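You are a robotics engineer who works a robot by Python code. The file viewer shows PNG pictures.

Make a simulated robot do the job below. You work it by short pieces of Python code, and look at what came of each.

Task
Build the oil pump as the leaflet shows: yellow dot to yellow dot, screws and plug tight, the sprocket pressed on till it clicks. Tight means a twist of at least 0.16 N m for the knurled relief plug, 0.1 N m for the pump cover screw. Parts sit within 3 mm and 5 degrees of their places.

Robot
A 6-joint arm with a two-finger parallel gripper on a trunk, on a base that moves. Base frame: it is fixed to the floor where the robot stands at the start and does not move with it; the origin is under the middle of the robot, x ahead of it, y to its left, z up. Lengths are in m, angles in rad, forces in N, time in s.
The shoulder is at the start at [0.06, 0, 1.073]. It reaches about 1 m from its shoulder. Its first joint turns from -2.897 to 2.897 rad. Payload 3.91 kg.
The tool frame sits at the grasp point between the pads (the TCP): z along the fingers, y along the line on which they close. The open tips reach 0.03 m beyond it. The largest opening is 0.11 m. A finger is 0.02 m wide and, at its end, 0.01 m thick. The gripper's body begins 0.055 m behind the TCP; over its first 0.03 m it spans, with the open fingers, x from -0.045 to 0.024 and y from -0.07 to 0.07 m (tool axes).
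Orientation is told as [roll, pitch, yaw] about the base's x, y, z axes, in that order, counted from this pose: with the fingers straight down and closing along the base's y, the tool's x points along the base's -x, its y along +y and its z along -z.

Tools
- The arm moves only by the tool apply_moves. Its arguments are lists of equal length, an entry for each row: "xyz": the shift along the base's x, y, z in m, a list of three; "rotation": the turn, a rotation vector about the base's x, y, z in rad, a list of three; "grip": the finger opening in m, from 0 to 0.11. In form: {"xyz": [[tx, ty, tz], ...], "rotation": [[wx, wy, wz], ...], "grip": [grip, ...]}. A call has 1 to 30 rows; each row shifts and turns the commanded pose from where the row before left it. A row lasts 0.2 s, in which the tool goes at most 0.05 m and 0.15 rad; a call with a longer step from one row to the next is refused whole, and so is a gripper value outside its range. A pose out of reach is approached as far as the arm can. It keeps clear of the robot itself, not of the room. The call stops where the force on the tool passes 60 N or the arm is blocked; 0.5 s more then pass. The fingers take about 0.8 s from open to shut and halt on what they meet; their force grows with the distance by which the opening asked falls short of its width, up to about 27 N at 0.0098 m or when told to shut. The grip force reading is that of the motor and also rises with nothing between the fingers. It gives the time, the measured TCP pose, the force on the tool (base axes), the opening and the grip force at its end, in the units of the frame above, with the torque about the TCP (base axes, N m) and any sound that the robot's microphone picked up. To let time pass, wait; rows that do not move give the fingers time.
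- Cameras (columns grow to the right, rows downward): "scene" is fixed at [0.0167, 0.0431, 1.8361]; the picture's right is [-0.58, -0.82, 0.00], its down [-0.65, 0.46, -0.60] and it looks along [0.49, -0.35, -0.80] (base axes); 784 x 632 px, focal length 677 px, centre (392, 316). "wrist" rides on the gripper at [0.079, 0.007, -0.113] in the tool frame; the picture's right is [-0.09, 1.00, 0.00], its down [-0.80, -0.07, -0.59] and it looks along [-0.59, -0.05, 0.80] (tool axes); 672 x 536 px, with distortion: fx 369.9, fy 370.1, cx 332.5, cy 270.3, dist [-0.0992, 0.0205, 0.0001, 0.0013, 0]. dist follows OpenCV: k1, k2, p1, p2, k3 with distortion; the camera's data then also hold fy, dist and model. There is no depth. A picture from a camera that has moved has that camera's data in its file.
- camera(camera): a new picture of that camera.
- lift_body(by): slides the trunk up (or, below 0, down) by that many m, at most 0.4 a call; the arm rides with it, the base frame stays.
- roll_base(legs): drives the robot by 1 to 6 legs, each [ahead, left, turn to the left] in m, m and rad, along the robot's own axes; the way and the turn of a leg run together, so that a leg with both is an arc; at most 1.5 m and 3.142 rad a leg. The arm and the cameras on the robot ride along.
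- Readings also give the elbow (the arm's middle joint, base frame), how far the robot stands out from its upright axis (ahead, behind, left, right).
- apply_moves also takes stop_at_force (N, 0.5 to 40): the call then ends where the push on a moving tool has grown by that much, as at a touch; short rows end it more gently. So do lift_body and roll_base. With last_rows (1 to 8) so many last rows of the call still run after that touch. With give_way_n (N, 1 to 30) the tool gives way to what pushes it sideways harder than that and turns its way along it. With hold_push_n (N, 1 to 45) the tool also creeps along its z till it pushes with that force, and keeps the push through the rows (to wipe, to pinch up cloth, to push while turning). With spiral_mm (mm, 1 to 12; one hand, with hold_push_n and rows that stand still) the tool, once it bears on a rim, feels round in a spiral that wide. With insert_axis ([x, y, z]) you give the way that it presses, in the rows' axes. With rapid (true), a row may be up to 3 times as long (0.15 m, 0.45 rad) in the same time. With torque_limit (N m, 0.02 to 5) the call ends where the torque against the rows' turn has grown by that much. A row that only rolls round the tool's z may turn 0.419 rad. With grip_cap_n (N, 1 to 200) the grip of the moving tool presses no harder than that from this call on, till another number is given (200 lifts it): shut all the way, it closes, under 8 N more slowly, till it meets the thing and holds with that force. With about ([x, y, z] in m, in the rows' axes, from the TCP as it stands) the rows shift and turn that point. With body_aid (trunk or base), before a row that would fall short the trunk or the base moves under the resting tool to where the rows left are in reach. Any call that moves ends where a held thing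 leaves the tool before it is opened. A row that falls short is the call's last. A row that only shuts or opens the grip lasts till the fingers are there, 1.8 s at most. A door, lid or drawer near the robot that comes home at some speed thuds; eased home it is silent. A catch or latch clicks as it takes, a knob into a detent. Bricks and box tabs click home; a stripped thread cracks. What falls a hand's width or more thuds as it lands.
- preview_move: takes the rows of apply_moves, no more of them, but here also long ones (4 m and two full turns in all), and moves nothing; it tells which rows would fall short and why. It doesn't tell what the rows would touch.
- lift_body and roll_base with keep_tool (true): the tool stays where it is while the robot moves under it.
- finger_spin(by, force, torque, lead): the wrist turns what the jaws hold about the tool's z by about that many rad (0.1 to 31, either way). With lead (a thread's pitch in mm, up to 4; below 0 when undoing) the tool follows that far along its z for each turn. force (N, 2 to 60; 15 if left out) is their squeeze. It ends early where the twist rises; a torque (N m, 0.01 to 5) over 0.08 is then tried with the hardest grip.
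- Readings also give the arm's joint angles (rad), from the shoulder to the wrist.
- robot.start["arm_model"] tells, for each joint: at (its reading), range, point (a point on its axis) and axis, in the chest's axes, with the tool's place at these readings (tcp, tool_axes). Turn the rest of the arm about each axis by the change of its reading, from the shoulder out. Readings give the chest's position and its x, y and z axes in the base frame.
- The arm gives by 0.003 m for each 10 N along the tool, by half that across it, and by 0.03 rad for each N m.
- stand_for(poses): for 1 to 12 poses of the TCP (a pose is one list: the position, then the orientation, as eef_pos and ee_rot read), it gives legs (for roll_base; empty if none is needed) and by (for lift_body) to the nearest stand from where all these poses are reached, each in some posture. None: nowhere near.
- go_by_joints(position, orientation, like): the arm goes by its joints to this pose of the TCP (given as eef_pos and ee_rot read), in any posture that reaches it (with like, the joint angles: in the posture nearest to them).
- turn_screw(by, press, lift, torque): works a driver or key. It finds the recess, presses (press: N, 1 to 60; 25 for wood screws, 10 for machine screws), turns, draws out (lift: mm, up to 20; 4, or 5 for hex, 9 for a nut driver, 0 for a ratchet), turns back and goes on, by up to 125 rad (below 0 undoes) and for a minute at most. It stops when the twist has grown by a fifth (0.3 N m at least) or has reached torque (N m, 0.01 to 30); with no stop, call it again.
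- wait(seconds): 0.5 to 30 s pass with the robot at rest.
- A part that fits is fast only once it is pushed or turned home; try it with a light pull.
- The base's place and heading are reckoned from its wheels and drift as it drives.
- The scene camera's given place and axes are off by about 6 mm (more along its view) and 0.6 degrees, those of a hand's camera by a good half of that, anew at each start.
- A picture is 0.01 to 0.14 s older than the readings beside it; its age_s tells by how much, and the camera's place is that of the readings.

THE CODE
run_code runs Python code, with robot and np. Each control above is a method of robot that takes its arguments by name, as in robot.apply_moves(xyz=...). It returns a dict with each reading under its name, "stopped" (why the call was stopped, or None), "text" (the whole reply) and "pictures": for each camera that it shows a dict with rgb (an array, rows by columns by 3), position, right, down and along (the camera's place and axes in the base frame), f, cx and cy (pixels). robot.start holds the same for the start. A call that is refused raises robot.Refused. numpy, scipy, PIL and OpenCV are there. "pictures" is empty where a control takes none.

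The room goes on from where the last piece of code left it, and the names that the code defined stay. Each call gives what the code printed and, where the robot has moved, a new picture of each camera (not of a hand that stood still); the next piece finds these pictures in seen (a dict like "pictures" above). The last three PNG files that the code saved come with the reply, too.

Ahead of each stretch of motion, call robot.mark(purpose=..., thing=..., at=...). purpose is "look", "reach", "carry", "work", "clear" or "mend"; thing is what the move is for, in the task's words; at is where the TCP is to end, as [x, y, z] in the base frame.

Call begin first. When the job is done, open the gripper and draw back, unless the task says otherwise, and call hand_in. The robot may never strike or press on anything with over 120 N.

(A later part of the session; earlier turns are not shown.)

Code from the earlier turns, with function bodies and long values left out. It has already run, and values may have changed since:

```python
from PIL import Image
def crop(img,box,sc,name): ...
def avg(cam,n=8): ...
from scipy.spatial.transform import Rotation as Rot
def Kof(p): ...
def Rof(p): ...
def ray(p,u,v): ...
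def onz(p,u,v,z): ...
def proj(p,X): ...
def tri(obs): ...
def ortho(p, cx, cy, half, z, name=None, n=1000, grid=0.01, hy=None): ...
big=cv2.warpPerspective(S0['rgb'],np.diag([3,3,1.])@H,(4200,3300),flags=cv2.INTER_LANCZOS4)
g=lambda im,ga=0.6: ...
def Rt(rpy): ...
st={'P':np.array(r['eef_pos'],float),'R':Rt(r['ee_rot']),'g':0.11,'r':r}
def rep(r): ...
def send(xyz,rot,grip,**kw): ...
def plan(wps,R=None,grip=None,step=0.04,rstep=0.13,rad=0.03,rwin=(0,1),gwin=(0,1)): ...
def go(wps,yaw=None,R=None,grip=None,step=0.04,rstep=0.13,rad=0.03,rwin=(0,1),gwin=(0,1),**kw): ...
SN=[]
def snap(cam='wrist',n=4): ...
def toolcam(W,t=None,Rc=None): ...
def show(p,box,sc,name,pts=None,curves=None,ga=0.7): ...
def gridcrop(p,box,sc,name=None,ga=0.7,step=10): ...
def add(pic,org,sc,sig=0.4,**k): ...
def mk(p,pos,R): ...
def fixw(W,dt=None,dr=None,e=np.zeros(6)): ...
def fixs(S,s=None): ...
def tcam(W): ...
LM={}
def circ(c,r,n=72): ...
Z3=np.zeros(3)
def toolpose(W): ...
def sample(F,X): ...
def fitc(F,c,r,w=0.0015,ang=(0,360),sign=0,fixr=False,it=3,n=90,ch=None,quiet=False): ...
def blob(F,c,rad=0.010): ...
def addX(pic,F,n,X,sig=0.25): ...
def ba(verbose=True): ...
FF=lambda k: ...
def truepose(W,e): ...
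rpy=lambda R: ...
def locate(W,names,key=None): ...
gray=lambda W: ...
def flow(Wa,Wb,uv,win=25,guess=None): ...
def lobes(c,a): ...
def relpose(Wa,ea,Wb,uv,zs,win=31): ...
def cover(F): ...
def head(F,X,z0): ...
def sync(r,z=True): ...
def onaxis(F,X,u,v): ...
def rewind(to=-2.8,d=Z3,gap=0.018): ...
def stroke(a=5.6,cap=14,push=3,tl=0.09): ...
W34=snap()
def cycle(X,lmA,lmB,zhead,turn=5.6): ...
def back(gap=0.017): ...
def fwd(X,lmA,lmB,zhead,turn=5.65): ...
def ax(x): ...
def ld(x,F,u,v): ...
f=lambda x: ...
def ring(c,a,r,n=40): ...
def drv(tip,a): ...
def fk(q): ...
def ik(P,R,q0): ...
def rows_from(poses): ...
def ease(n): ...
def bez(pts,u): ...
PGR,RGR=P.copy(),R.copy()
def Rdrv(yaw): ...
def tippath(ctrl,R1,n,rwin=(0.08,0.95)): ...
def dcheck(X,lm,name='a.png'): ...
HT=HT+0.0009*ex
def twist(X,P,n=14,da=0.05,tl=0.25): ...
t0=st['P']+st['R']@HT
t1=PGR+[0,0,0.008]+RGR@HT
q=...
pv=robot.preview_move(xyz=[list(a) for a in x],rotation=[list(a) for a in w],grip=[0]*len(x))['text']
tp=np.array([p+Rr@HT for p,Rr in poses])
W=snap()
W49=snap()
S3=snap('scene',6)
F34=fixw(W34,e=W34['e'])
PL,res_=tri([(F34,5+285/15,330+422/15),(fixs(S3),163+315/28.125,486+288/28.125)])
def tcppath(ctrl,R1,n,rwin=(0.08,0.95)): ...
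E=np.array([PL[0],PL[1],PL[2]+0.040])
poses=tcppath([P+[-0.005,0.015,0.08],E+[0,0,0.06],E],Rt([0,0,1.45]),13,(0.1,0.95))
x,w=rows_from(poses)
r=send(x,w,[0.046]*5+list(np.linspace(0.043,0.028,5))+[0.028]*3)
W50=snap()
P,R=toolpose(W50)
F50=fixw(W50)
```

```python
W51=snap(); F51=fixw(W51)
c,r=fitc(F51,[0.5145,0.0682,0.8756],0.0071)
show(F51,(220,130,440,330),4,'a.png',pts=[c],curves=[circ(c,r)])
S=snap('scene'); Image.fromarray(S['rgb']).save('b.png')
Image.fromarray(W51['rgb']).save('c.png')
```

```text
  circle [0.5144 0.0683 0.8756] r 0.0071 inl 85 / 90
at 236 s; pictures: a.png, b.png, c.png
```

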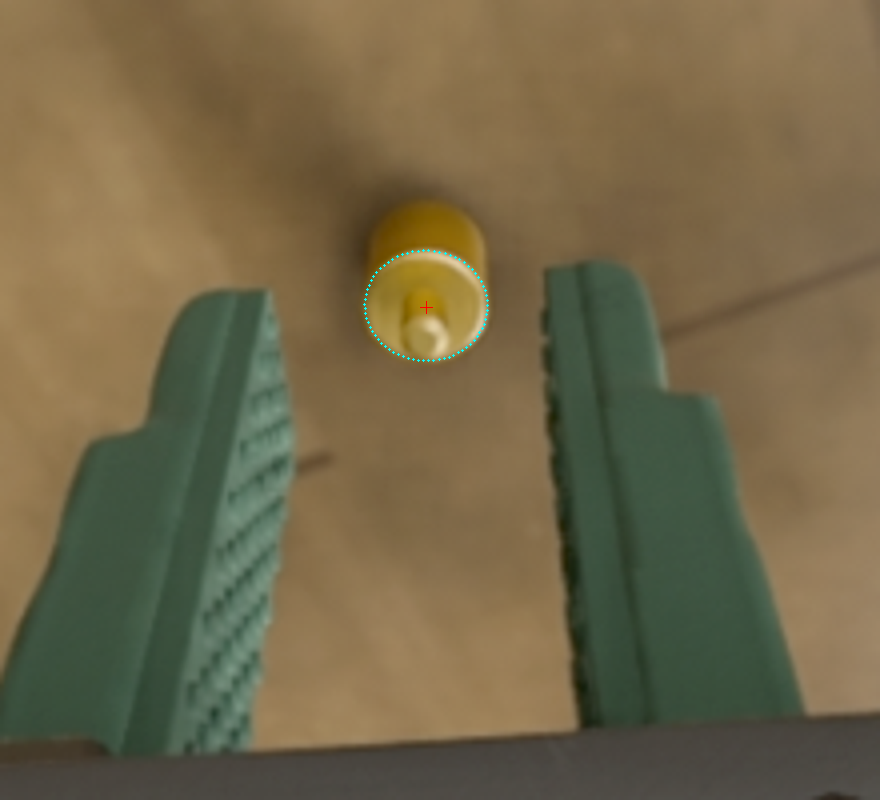

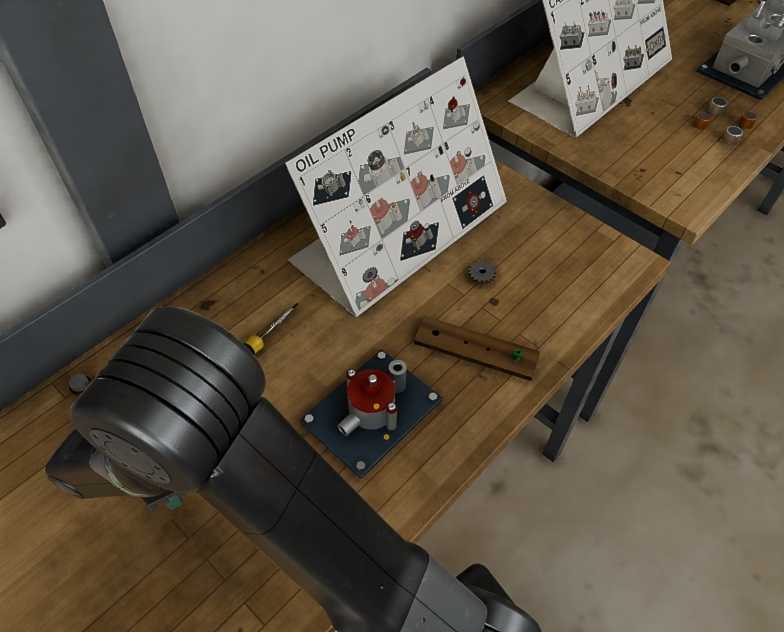

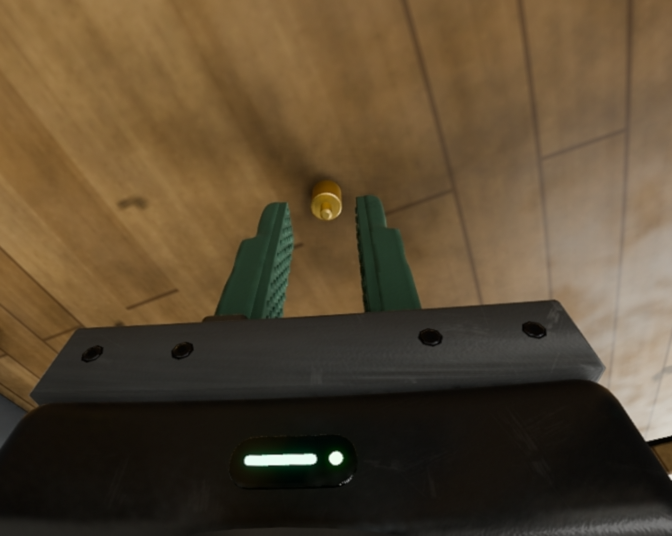

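```python
P,R=toolpose(W51); d=c-P; print(P,d)
tgt=st['P']+np.array([d[0],d[1],0]); tgt[2]=0.8995
robot.mark(purpose='reach',thing='relief plunger',at=[float(x) for x in tgt])
go([tgt],grip=0.022,step=0.012,stop_at_force=8)
send([Z3],[Z3],[0.0])
W52=snap(); F52=fixw(W52)
show(F52,(220,130,440,330),4,'a.png')
```

```text
[0.5155 0.0688 0.9161] [-0.0011 -0.0005 -0.0405]
t 237.3 pos [0.5137, 0.0687, 0.8992] rot [-0.002, -0.001, 1.446] F [-0.5, 0.6, -0.3] T [0.01, 0.01, 0.04] gap 0.0218 gf 0.1 q [-0.524, 0.792, 0.0, 1.635, 0.002, 0.71, -0.925] | cmd [0.5149 0.068  0.8995]
   >> joints allow a turn about the tool's z of: [3.84, -2.094]
t 237.8 pos [0.5142, 0.0687, 0.8994] rot [0.001, -0.002, 1.447] F [-0.6, -0.4, 0.4] T [0.01, 0.0, 0.02] gap 0.0123 gf 26.6 q [-0.524, 0.792, 0.0, 1.634, 0.002, 0.714, -0.925] | cmd [0.5149 0.068  0.8995]
   >> mean force: [0.13, -0.38, -0.05]
   >> joints allow a turn about the tool's z of: [3.84, -2.094]
at 238 s; pictures: scene, wrist, a.png
```

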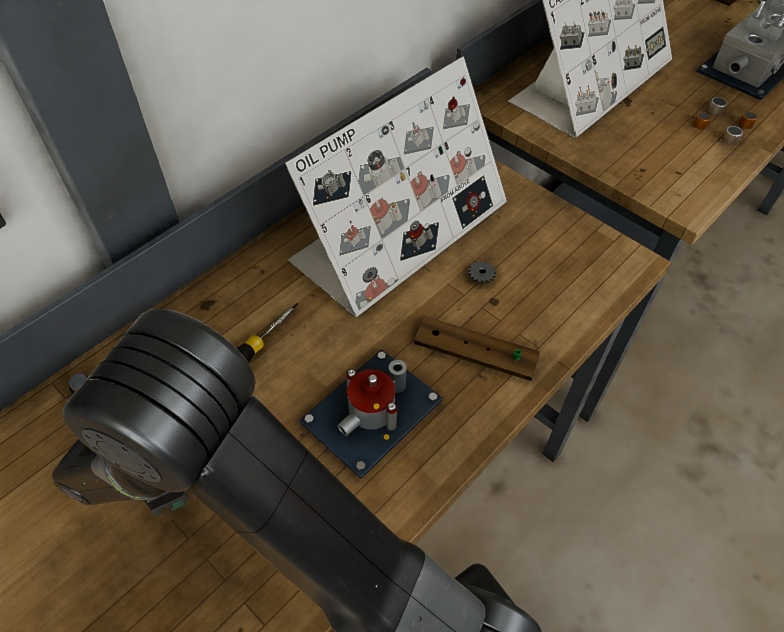

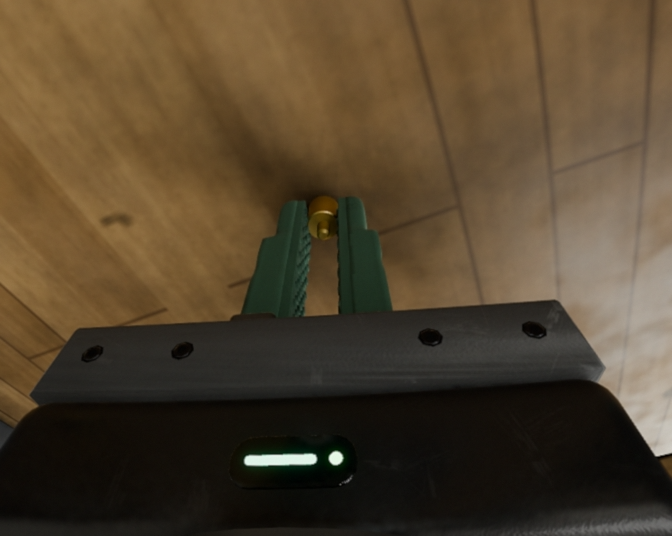

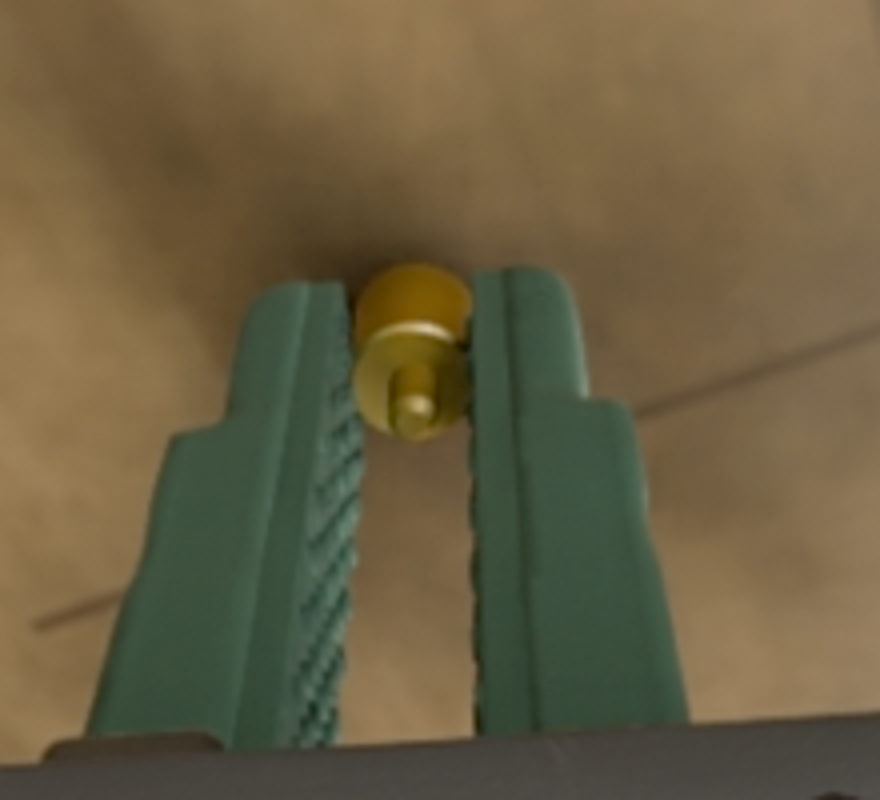

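```python
T=tcam(W52)
ct,rt=fitc(T,[0,0,0.0238],0.0071,w=0.0012)
RB=LM['relief'].copy()
tgt=np.array([RB[0],RB[1],RB[2]+0.039+0.005])
robot.mark(purpose='carry',thing='relief plunger',at=[float(RB[0]),float(RB[1]),0.958])
p0=st['P'].copy()
go([p0+[0,0,0.05],[0.505,-0.10,1.03],[RB[0],RB[1],1.03],tgt],rad=0.035)
W53=snap()
F53,P,R=locate(W53,['bNR','bFR','hA','hB','dot'])
ct,rt=fitc(tcam(W53),[0,0,0.0238],0.0071,w=0.0012)
show(F53,(220,110,440,310),4,'a.png',pts=[RB],curves=[circ(RB,0.014),circ(RB,0.0073)])
```

```text
circle [-0.0002  0.      0.0238] r 0.0066 inl 61 / 90
t 241.6 pos [0.4838, -0.3121, 0.9708] rot [0.001, -0.002, 1.447] F [0.4, -0.6, -0.4] T [-0.04, -0.02, 0.0] gap 0.0127 gf 27.3 q [0.312, 0.628, 0.0, 1.66, 0.002, 0.852, -1.761] | cmd [ 0.4818 -0.3124  0.9701]
   >> joints allow a turn about the tool's z of: [4.712, -1.222]
located [ 0.4842 -0.3109  0.9698] [-0.0023  0.0063  1.4467] cmd [ 0.4818 -0.3124  0.9701] [ 0.   -0.    1.45] 
  e [ 0.   0.4 -0.9 -8.4 -2.6 -0.2] res {'bNR': [0.2, -0.1], 'bFR': [-0.1, -0.0], 'hA': [-0.1, 0.5], 'hB': [0.6, 0.0], 'dot': [-2.2, -1.2]}
  circle [-0.0002 -0.0001  0.0238] r 0.0066 inl 41 / 90
at 242 s; pictures: scene, wrist, a.png
```

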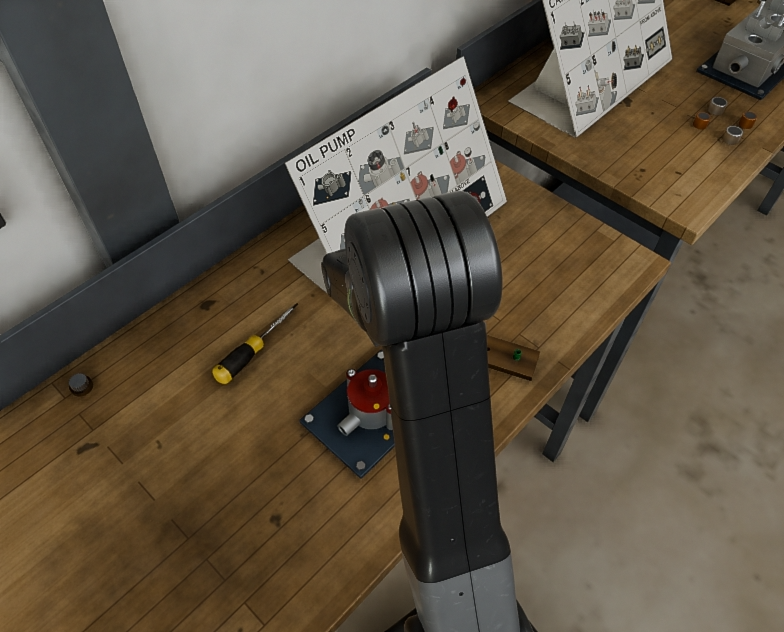

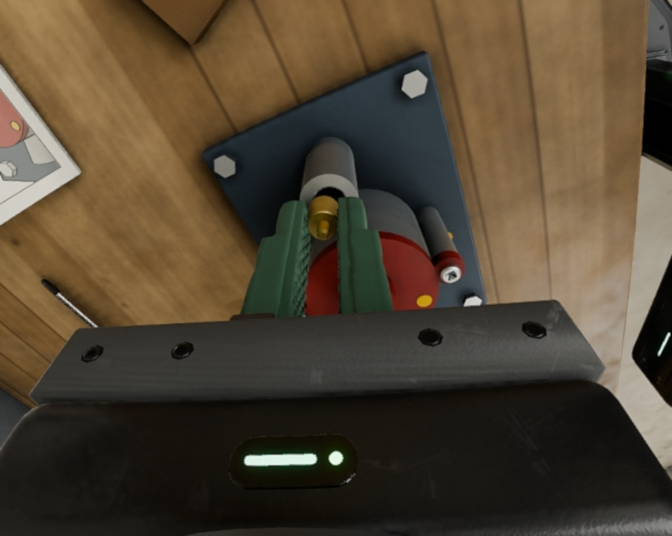

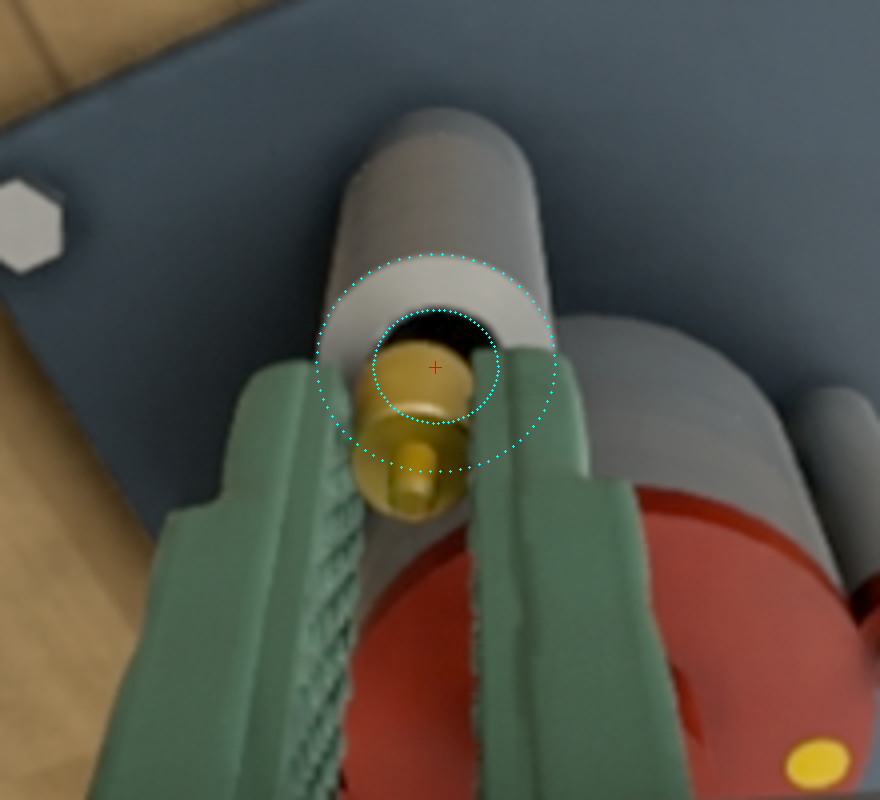

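```python
F53,P,R=locate(W53,['bNR','bFR','hA','cd'])
cb,rb=fitc(F53,RB,0.014,ang=(195,345),fixr=True,w=0.001)
cb2,rb2=fitc(F53,RB,0.0078,ang=(215,325),w=0.001,fixr=True)
bot=P+R@np.array([-0.0002,0,0.039]); print('bottom',bot,'off',RB-bot)
show(F53,(280,160,380,250),9,'a.png',pts=[RB],curves=[circ(RB,0.014),circ(RB,0.0078),circ(bot,0.0069),circ(P+R@np.array([-0.0002,0,0.0238]),0.0069)])
```

```text
located [ 0.4844 -0.3116  0.97  ] [ 0.0008 -0.0008  1.4469] cmd [ 0.4818 -0.3124  0.9701] [ 0.   -0.    1.45] 
  e [ 0.2 -0.4 -0.7 -1.  -0.4 -0. ] res {'bNR': [0.2, 0.0], 'bFR': [-0.2, 0.1], 'hA': [-0.3, 0.3], 'cd': [0.3, -0.8]}
  circle [ 0.4818 -0.3126  0.9261] r 0.0140 inl 86 / 90
  circle [ 0.4813 -0.3124  0.9261] r 0.0078 inl 78 / 90
bottom [ 0.4844 -0.3114  0.931 ] off [-0.0026 -0.001  -0.0049]
at 242 s; pictures: a.png
```

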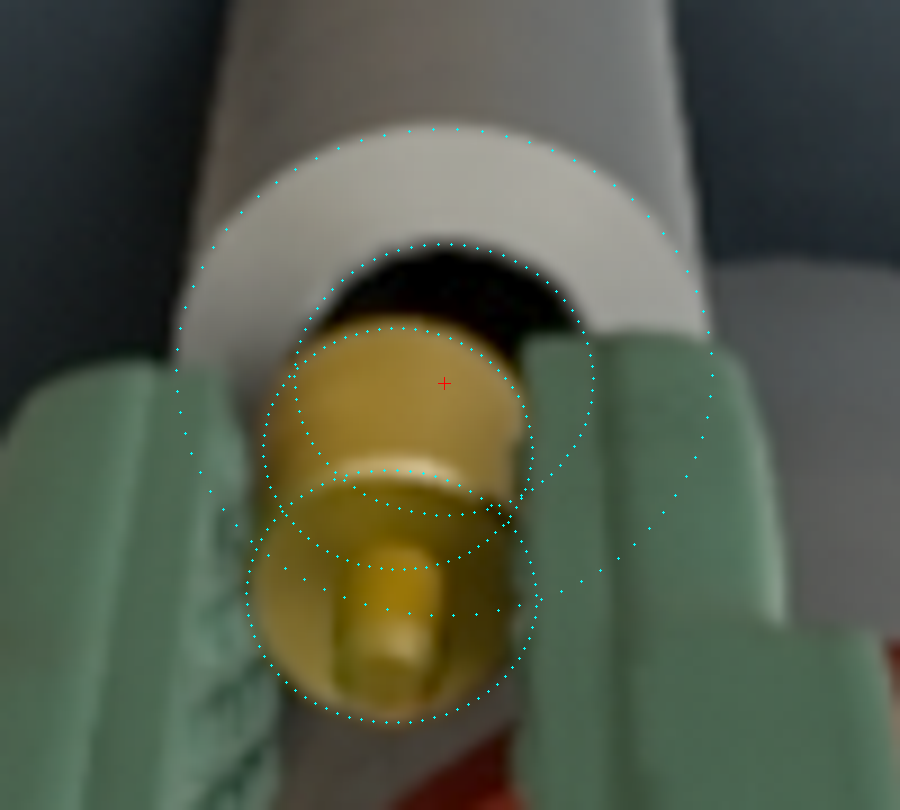

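```python
send([[-0.0018,-0.0004,-0.0022]],[Z3],[0.0])
W54=snap()
F54,P,R=locate(W54,['bNR','bFR','hA','cd'])
bot=P+R@np.array([0.0,0,0.0395]); print('bottom',bot,'off',RB-bot)
show(F54,(280,160,380,250),9,'a.png',pts=[RB],curves=[circ(RB,0.014),circ(RB,0.0078),circ(bot,0.0071)])
```

```text
t 242.3 pos [0.4807, -0.3118, 0.9672] rot [0.001, -0.002, 1.447] F [0.7, 0.4, 0.1] T [-0.01, 0.02, 0.01] gap 0.0127 gf 26.7 q [0.316, 0.628, 0.0, 1.669, 0.003, 0.845, -1.765] | cmd [ 0.48   -0.3128  0.9679]
   >> joints allow a turn about the tool's z of: [4.712, -1.222]
located [ 0.4817 -0.3121  0.9682] [ 0.0005 -0.0012  1.4476] cmd [ 0.48   -0.3128  0.9679] [ 0.   -0.    1.45] 
  e [ 0.6 -0.8  0.3 -1.1 -0.6 -0.7] res {'bNR': [0.2, 0.1], 'bFR': [-0.3, 0.0], 'hA': [-0.2, 0.3], 'cd': [0.3, -0.6]}
bottom [ 0.4817 -0.3121  0.9287] off [ 0.0001 -0.0003 -0.0026]
at 242 s; pictures: scene, wrist, a.png
```

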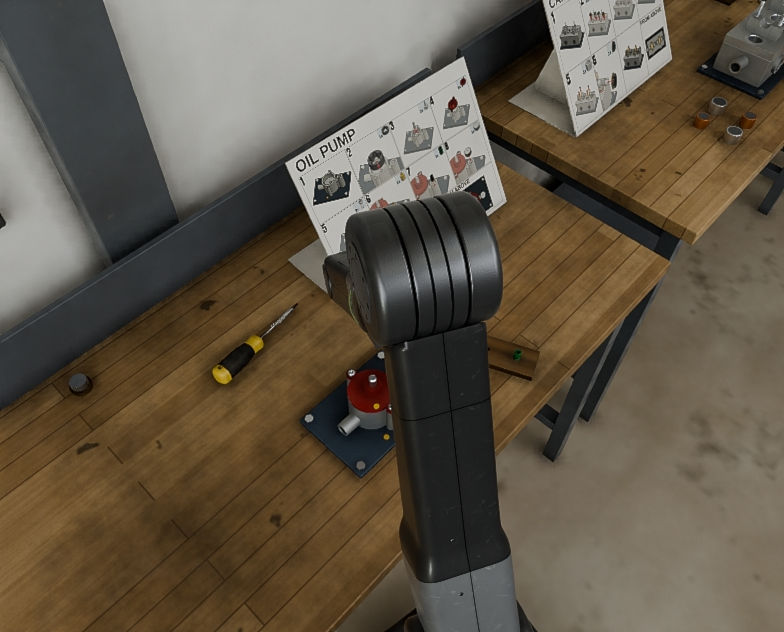

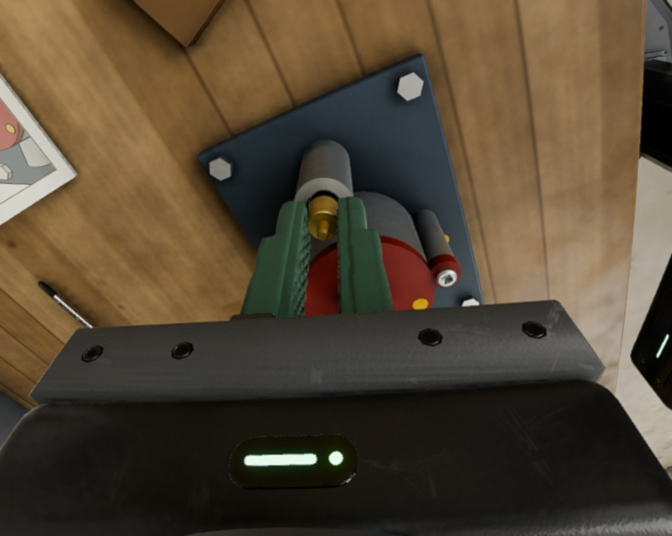

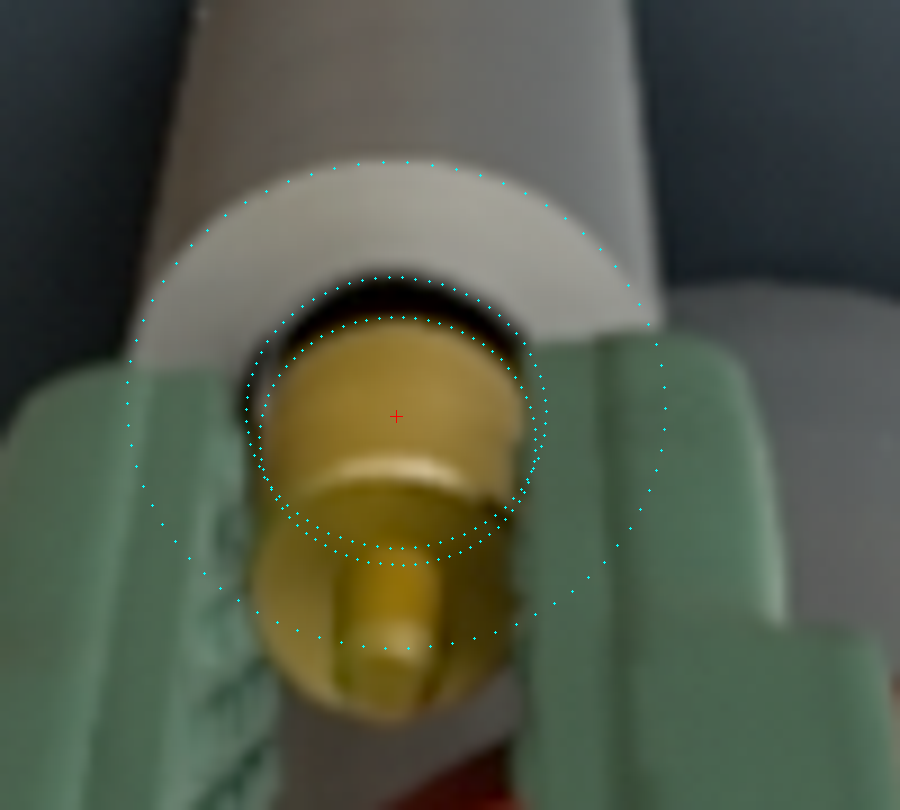

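```python
r=send([[0.0002,0,-0.0035],[0.0001,0,-0.0035],[0,0,-0.0033]],[Z3]*3,[0.0]*3,stop_at_force=6)
W55=snap()
F55,P,R=locate(W55,['bNR','bFR','hA','cd'])
bot=P+R@np.array([0.0,0,0.0395]); print('bottom',bot,'off',RB-bot)
show(F55,(280,160,380,250),9,'a.png',pts=[RB],curves=[circ(RB,0.014),circ(RB,0.0078)])
```

```text
t 243.2 pos [0.4811, -0.3124, 0.9571] rot [0.001, -0.002, 1.447] F [-1.4, 0.2, -0.9] T [0.01, 0.04, 0.05] gap 0.0127 gf 26.8 q [0.316, 0.649, 0.0, 1.674, 0.003, 0.817, -1.766] | cmd [ 0.4803 -0.3128  0.9576]
   >> joints allow a turn about the tool's z of: [4.712, -1.222]
located [ 0.4819 -0.313   0.9581] [ 0.002  -0.0027  1.4472] cmd [ 0.4803 -0.3128  0.9576] [ 0.   -0.    1.45] 
  e [ 0.1 -1.3  1.   0.4  1.3 -0.7] res {'bNR': [-0.1, -0.1], 'bFR': [0.1, -0.3], 'hA': [-0.4, -0.1], 'cd': [0.6, 0.8]}
bottom [ 0.4819 -0.3129  0.9186] off [-0.0001  0.0006  0.0075]
at 243 s; pictures: scene, wrist, a.png
```

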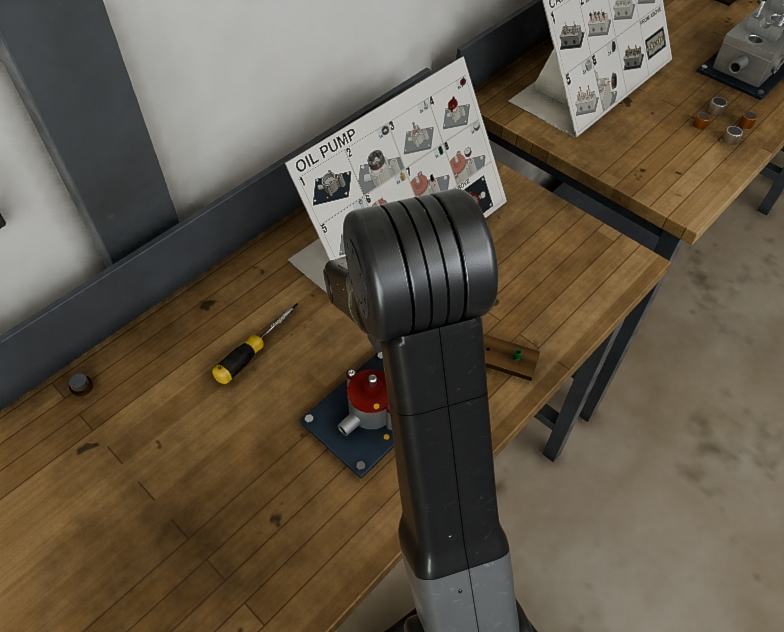

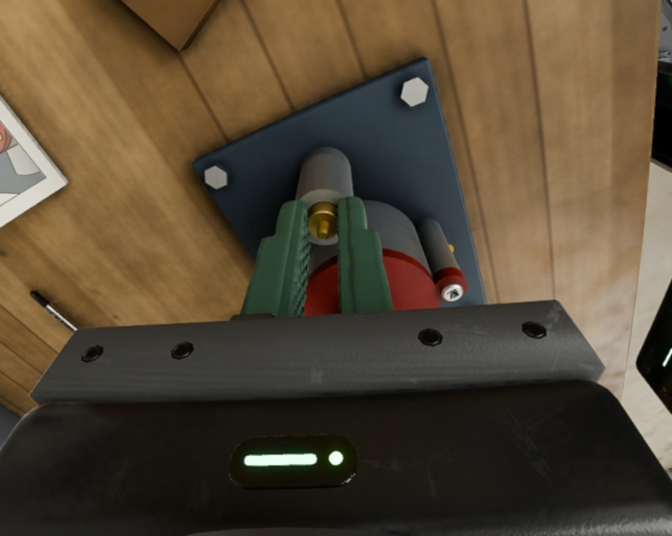

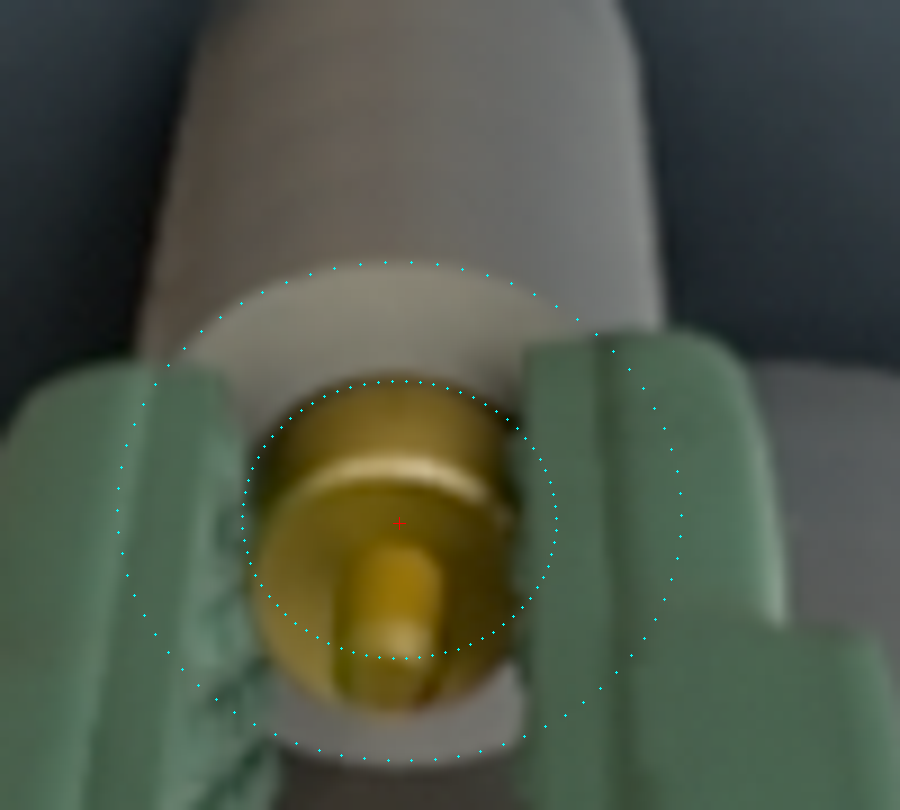

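```python
robot.mark(purpose='clear',thing='relief plunger',at=[float(x) for x in st['P']])
send([Z3],[Z3],[0.026])
W56=snap()
F56,P,R=locate(W56,['bNR','bFR','hA','cd'])
show(F56,(260,140,400,280),6,'a.png',pts=[RB],ga=0.5)
```

```text
t 243.8 pos [0.4813, -0.3124, 0.9574] rot [0.002, -0.004, 1.447] F [0.0, -0.1, 0.0] T [0.0, 0.0, 0.0] gap 0.0267 gf 0.0 q [0.316, 0.649, 0.0, 1.672, 0.003, 0.82, -1.766] | cmd [ 0.4803 -0.3128  0.9576]
   >> mean force: [-0.06, 0.26, -0.01]
   >> joints allow a turn about the tool's z of: [4.712, -1.222]
located [ 0.4821 -0.3131  0.9585] [ 0.0031 -0.004   1.4474] cmd [ 0.4803 -0.3128  0.9576] [ 0.   -0.    1.45] 
  e [ 0.  -1.4  1.1  0.5  1.3 -0.5] res {'bNR': [-0.3, -0.0], 'bFR': [0.1, -0.4], 'hA': [-0.4, -0.0], 'cd': [0.9, 0.6]}
at 244 s; pictures: scene, wrist, a.png
```

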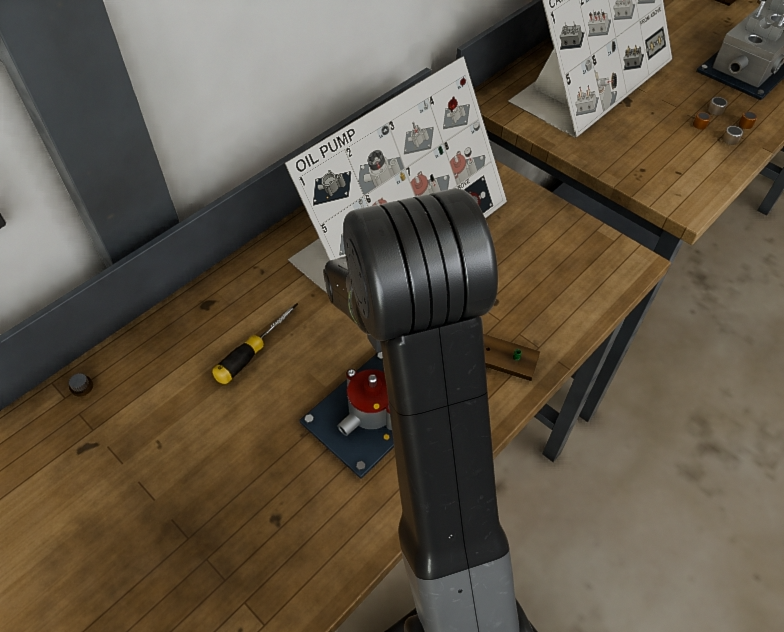

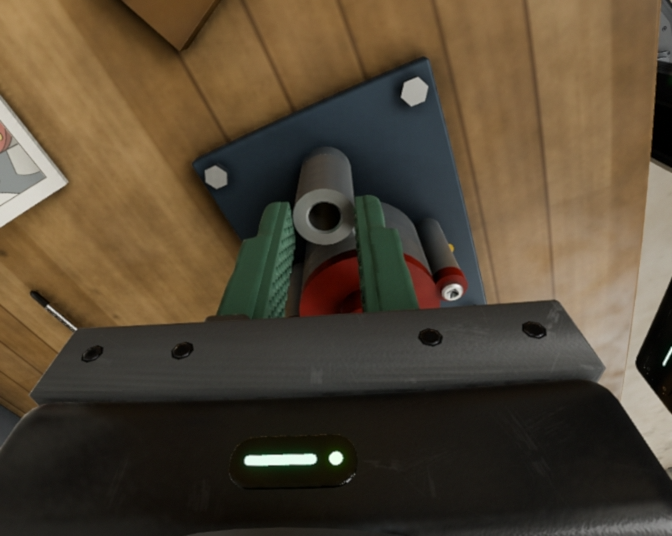

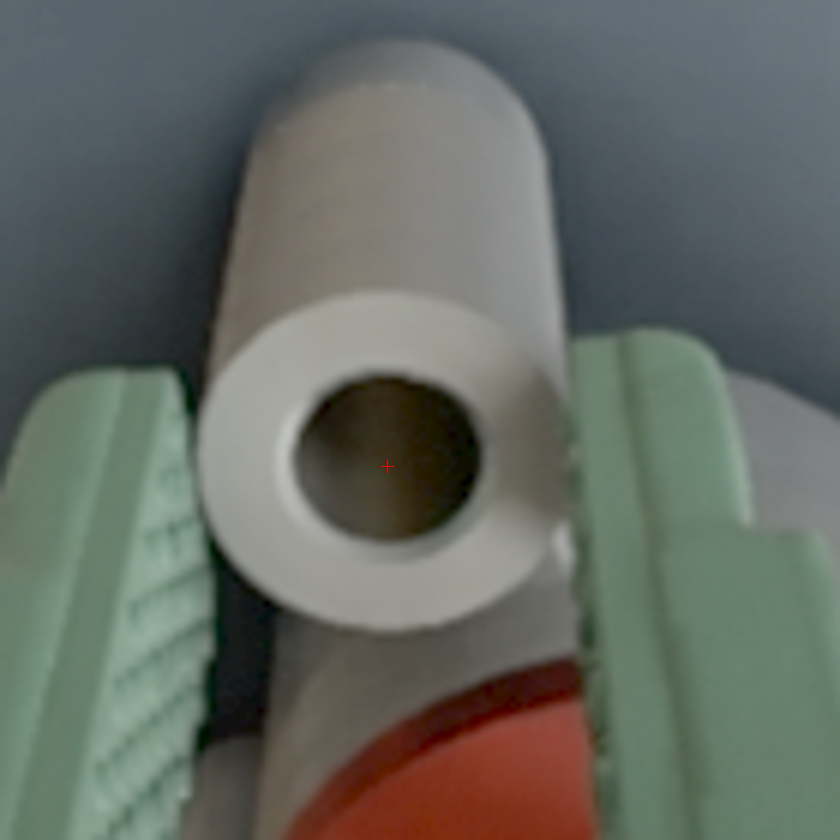

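```python
SP=LM['spring'].copy()
robot.mark(purpose='reach',thing='relief spring',at=[float(SP[0]),float(SP[1]),0.912])
p0=st['P'].copy()
go([p0+[0,0,0.022],[SP[0]+0.004,SP[1]+0.010,0.965],[SP[0],SP[1],0.931]],rad=0.02,grip=0.026)
W57=snap(); F57=fixw(W57)
show(F57,(260,140,400,280),6,'a.png',pts=[SP],curves=[circ(SP,0.0065)])
```

```text
t 246.0 pos [0.4072, -0.5093, 0.9316] rot [0.002, -0.004, 1.447] F [-1.0, -1.0, 0.0] T [0.02, 0.02, 0.02] gap 0.0267 gf 0.1 q [0.749, 0.798, 0.0, 1.482, 0.003, 0.866, -2.199] | cmd [ 0.4063 -0.5083  0.931 ]
   >> joints allow a turn about the tool's z of: [5.061, -0.698]
at 246 s; pictures: scene, wrist, a.png
```

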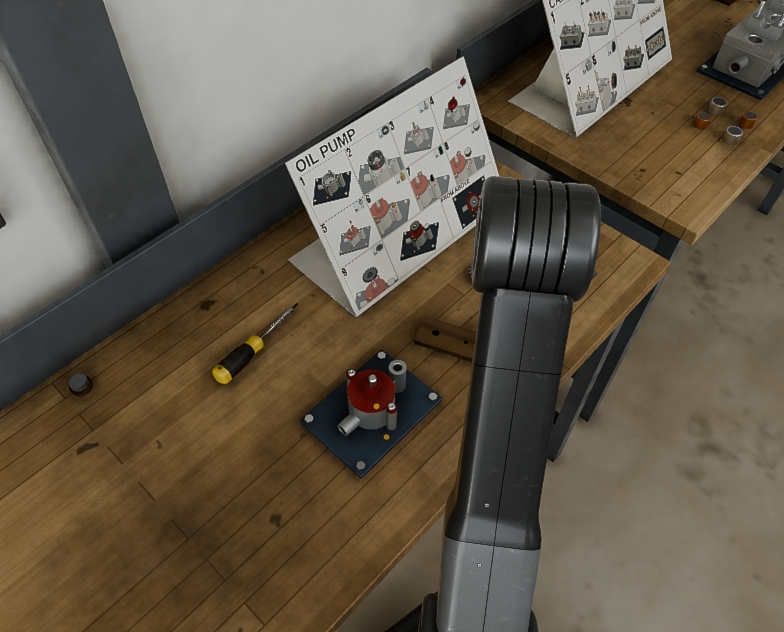

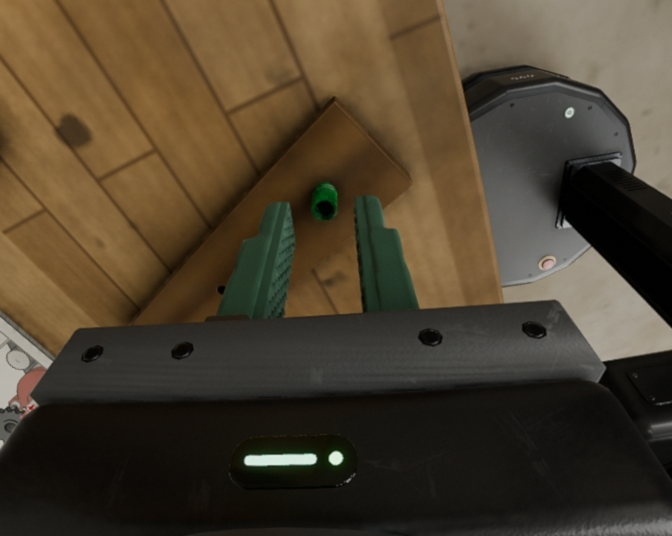

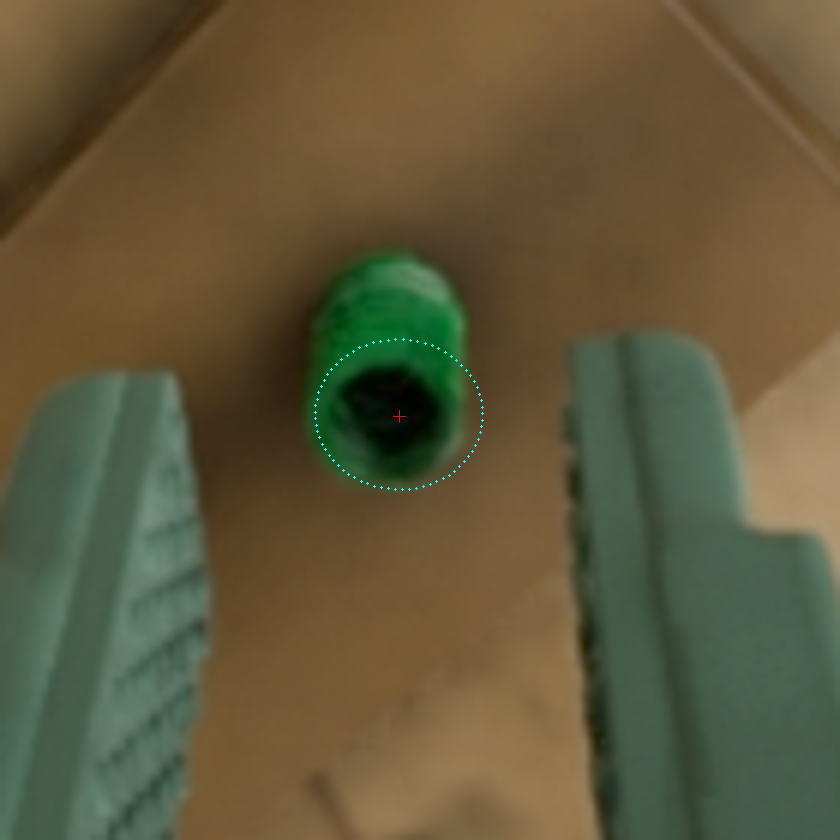

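```python
c,r=fitc(F57,SP+[0.001,0,0],0.006,ang=(-10,190),ch=[-1,1,0],sign=-1)
P,R=toolpose(W57); d=c-P; print(P,d)
tgt=st['P']+0.6*np.array([d[0],d[1],0]); tgt[2]=0.9132
go([tgt],grip=0.021,step=0.012,stop_at_force=8)
send([Z3],[Z3],[0.0],grip_cap_n=14)
W58=snap(); F58=fixw(W58)
ct,rt=fitc(tcam(W58),[0,0,0.0218],0.006,ch=[-1,1,0],sign=-1)
show(tcam(W58),(260,140,400,280),6,'a.png',curves=[circ([0,0,0.0218],0.006),circ([0,0,0.0397],0.006)])
```

```text
circle [ 0.4073 -0.508   0.8914] r 0.0060 inl 87 / 90
[ 0.4073 -0.5091  0.9319] [-0.      0.0011 -0.0405]
t 247.2 pos [0.4084, -0.5092, 0.9124] rot [-0.001, -0.004, 1.447] F [0.6, 0.6, 0.5] T [0.03, -0.04, -0.01] gap 0.0205 gf 0.1 q [0.747, 0.829, 0.0, 1.489, 0.005, 0.822, -2.199] | cmd [ 0.4063 -0.5076  0.9132]
   >> joints allow a turn about the tool's z of: [5.061, -0.698]
t 248.7 pos [0.4086, -0.5088, 0.9121] rot [-0.003, -0.003, 1.447] F [-0.3, -0.8, -0.1] T [0.0, 0.01, -0.01] gap 0.0119 gf 11.0 q [0.747, 0.831, 0.0, 1.487, 0.007, 0.824, -2.199] | cmd [ 0.4063 -0.5076  0.9132]
   >> mean force: [-0.02, -0.29, 0.31]
   >> joints allow a turn about the tool's z of: [5.061, -0.698]
  circle [-0.0005  0.001   0.0218] r 0.0065 inl 26 / 90
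at 249 s; pictures: scene, wrist, a.png
```

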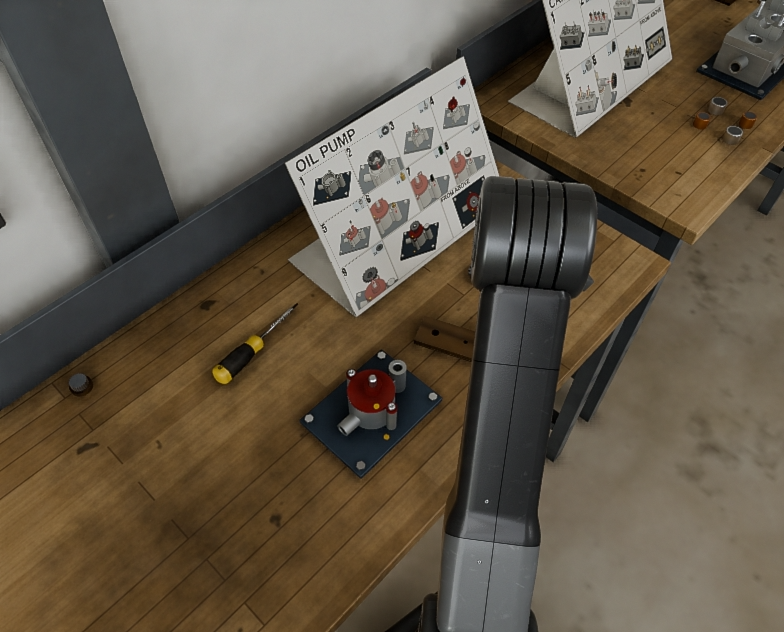

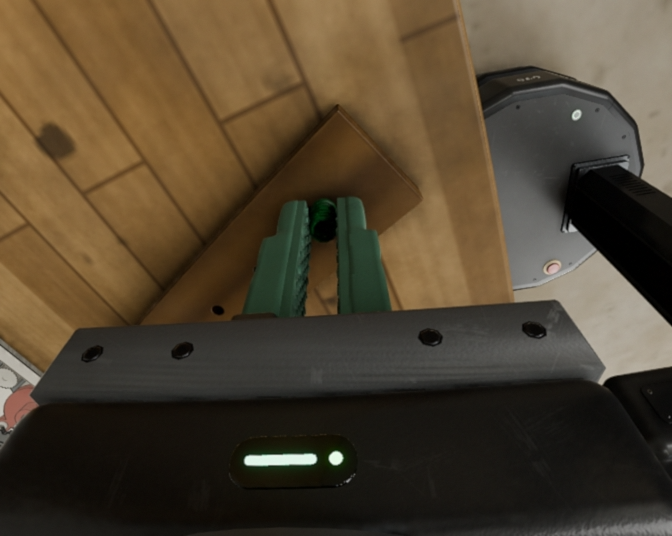

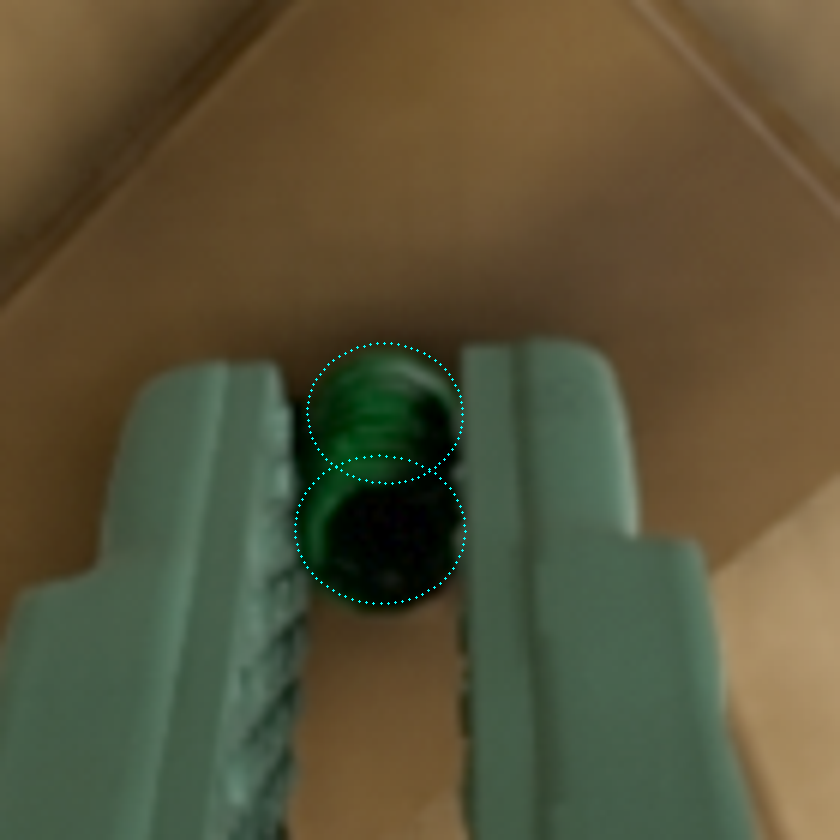

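```python
robot.mark(purpose='carry',thing='relief spring',at=[float(RB[0]),float(RB[1]),0.959])
p0=st['P'].copy()
tg=np.array([0.4803,-0.3130,0.9815])
go([p0+[0,0,0.045],[0.43,-0.45,0.995],[tg[0],tg[1],1.005],tg],rad=0.02,step=0.035)
W59=snap()
F59,P,R=locate(W59,['bNR','bFR','hA','cd'])
print('off',RB-(P+R@[0,0,0.05]))
show(F59,(280,150,380,250),9,'a.png',pts=[RB],curves=[circ(RB,0.014),circ(RB,0.0078),circ(P+R@[0,0,0.05],0.006),circ(P+R@[0,0,0.021],0.006)])
```

```text
t 251.2 pos [0.4802, -0.3119, 0.9805] rot [0.0, -0.003, 1.448] F [0.2, -0.3, 0.2] T [-0.01, -0.05, -0.01] gap 0.0118 gf 13.5 q [0.318, 0.606, 0.0, 1.663, 0.003, 0.873, -1.768] | cmd [ 0.4803 -0.313   0.9815]
   >> joints allow a turn about the tool's z of: [4.712, -1.222]
located [ 0.4804 -0.3127  0.9798] [ 0.0008 -0.0018  1.4478] cmd [ 0.4803 -0.313   0.9815] [ 0.   -0.    1.45] 
  e [ 0.2 -0.4 -0.3 -0.9 -0.6 -0.1] res {'bNR': [0.2, 0.1], 'bFR': [-0.2, 0.1], 'hA': [-0.3, 0.3], 'cd': [0.3, -0.7]}
off [ 0.0014  0.0002 -0.0037]
at 251 s; pictures: scene, wrist, a.png
```

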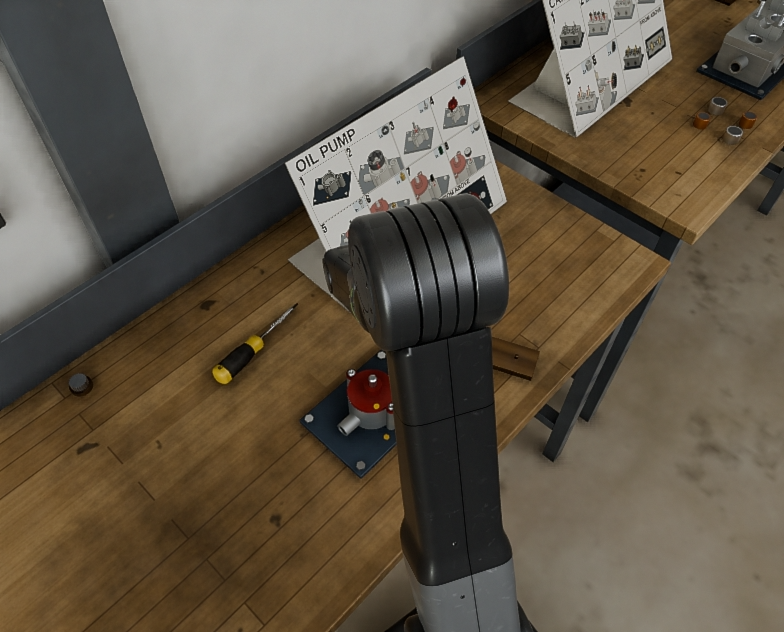

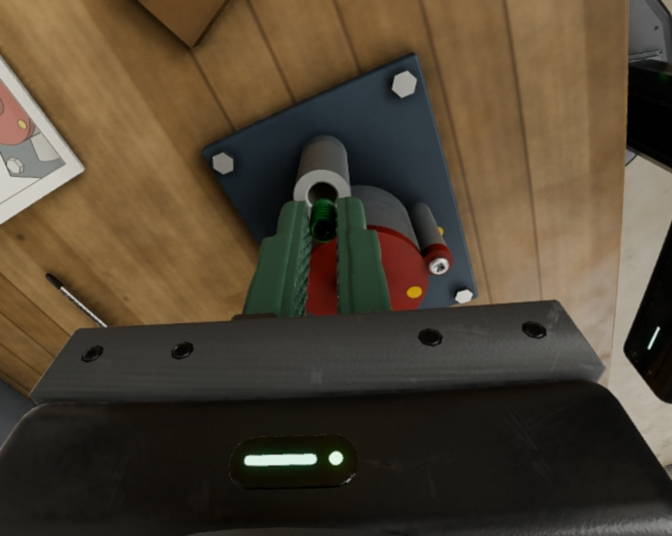

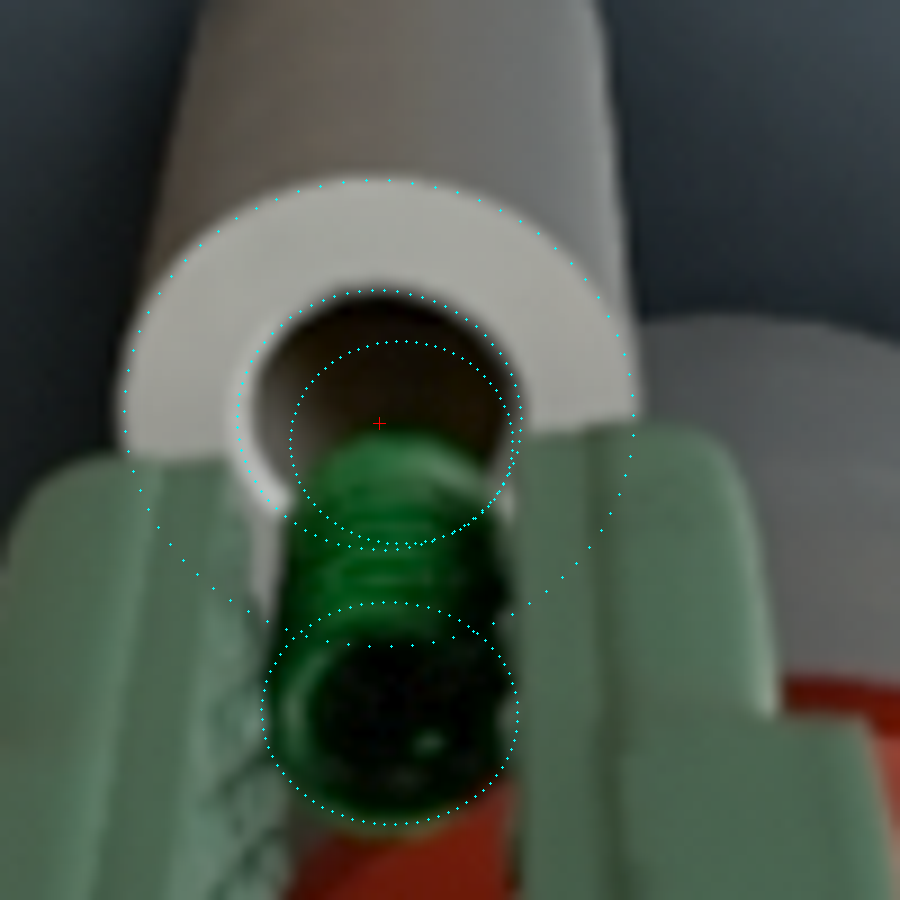

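```python
r=send([[0.0007,0,-0.005],[0,0,-0.005],[0,0,-0.005],[0,0,-0.005],[0,0,-0.003]],[Z3]*5,[0.0]*5,stop_at_force=4)
W60=snap()
F60,P,R=locate(W60,['bNR','bFR','hA','cd'])
print('off',RB-(P+R@[0,0,0.04]))
show(F60,(280,150,380,250),9,'a.png',pts=[RB],curves=[circ(RB,0.014),circ(RB,0.0078),circ(P+R@[0,0,0.021],0.006)])
```

```text
t 252.7 pos [0.481, -0.3142, 0.9586] rot [0.0, -0.002, 1.448] F [-0.6, 0.3, 0.9] T [0.01, 0.01, -0.02] gap 0.0118 gf 14.1 q [0.318, 0.646, 0.0, 1.674, 0.003, 0.822, -1.768] | cmd [ 0.481  -0.313   0.9585]
   >> joints allow a turn about the tool's z of: [4.712, -1.222]
located [ 0.4816 -0.3133  0.9594] [ 0.0017 -0.0013  1.4477] cmd [ 0.481  -0.313   0.9585] [ 0.   -0.    1.45] 
  e [ 0.2 -0.1  0.8 -0.5  0.4 -1.8] res {'bNR': [0.2, 0.1], 'bFR': [-0.2, -0.0], 'hA': [-0.5, 0.1], 'cd': [0.3, -0.1]}
off [0.0002 0.0009 0.0067]
at 253 s; pictures: scene, wrist, a.png
```

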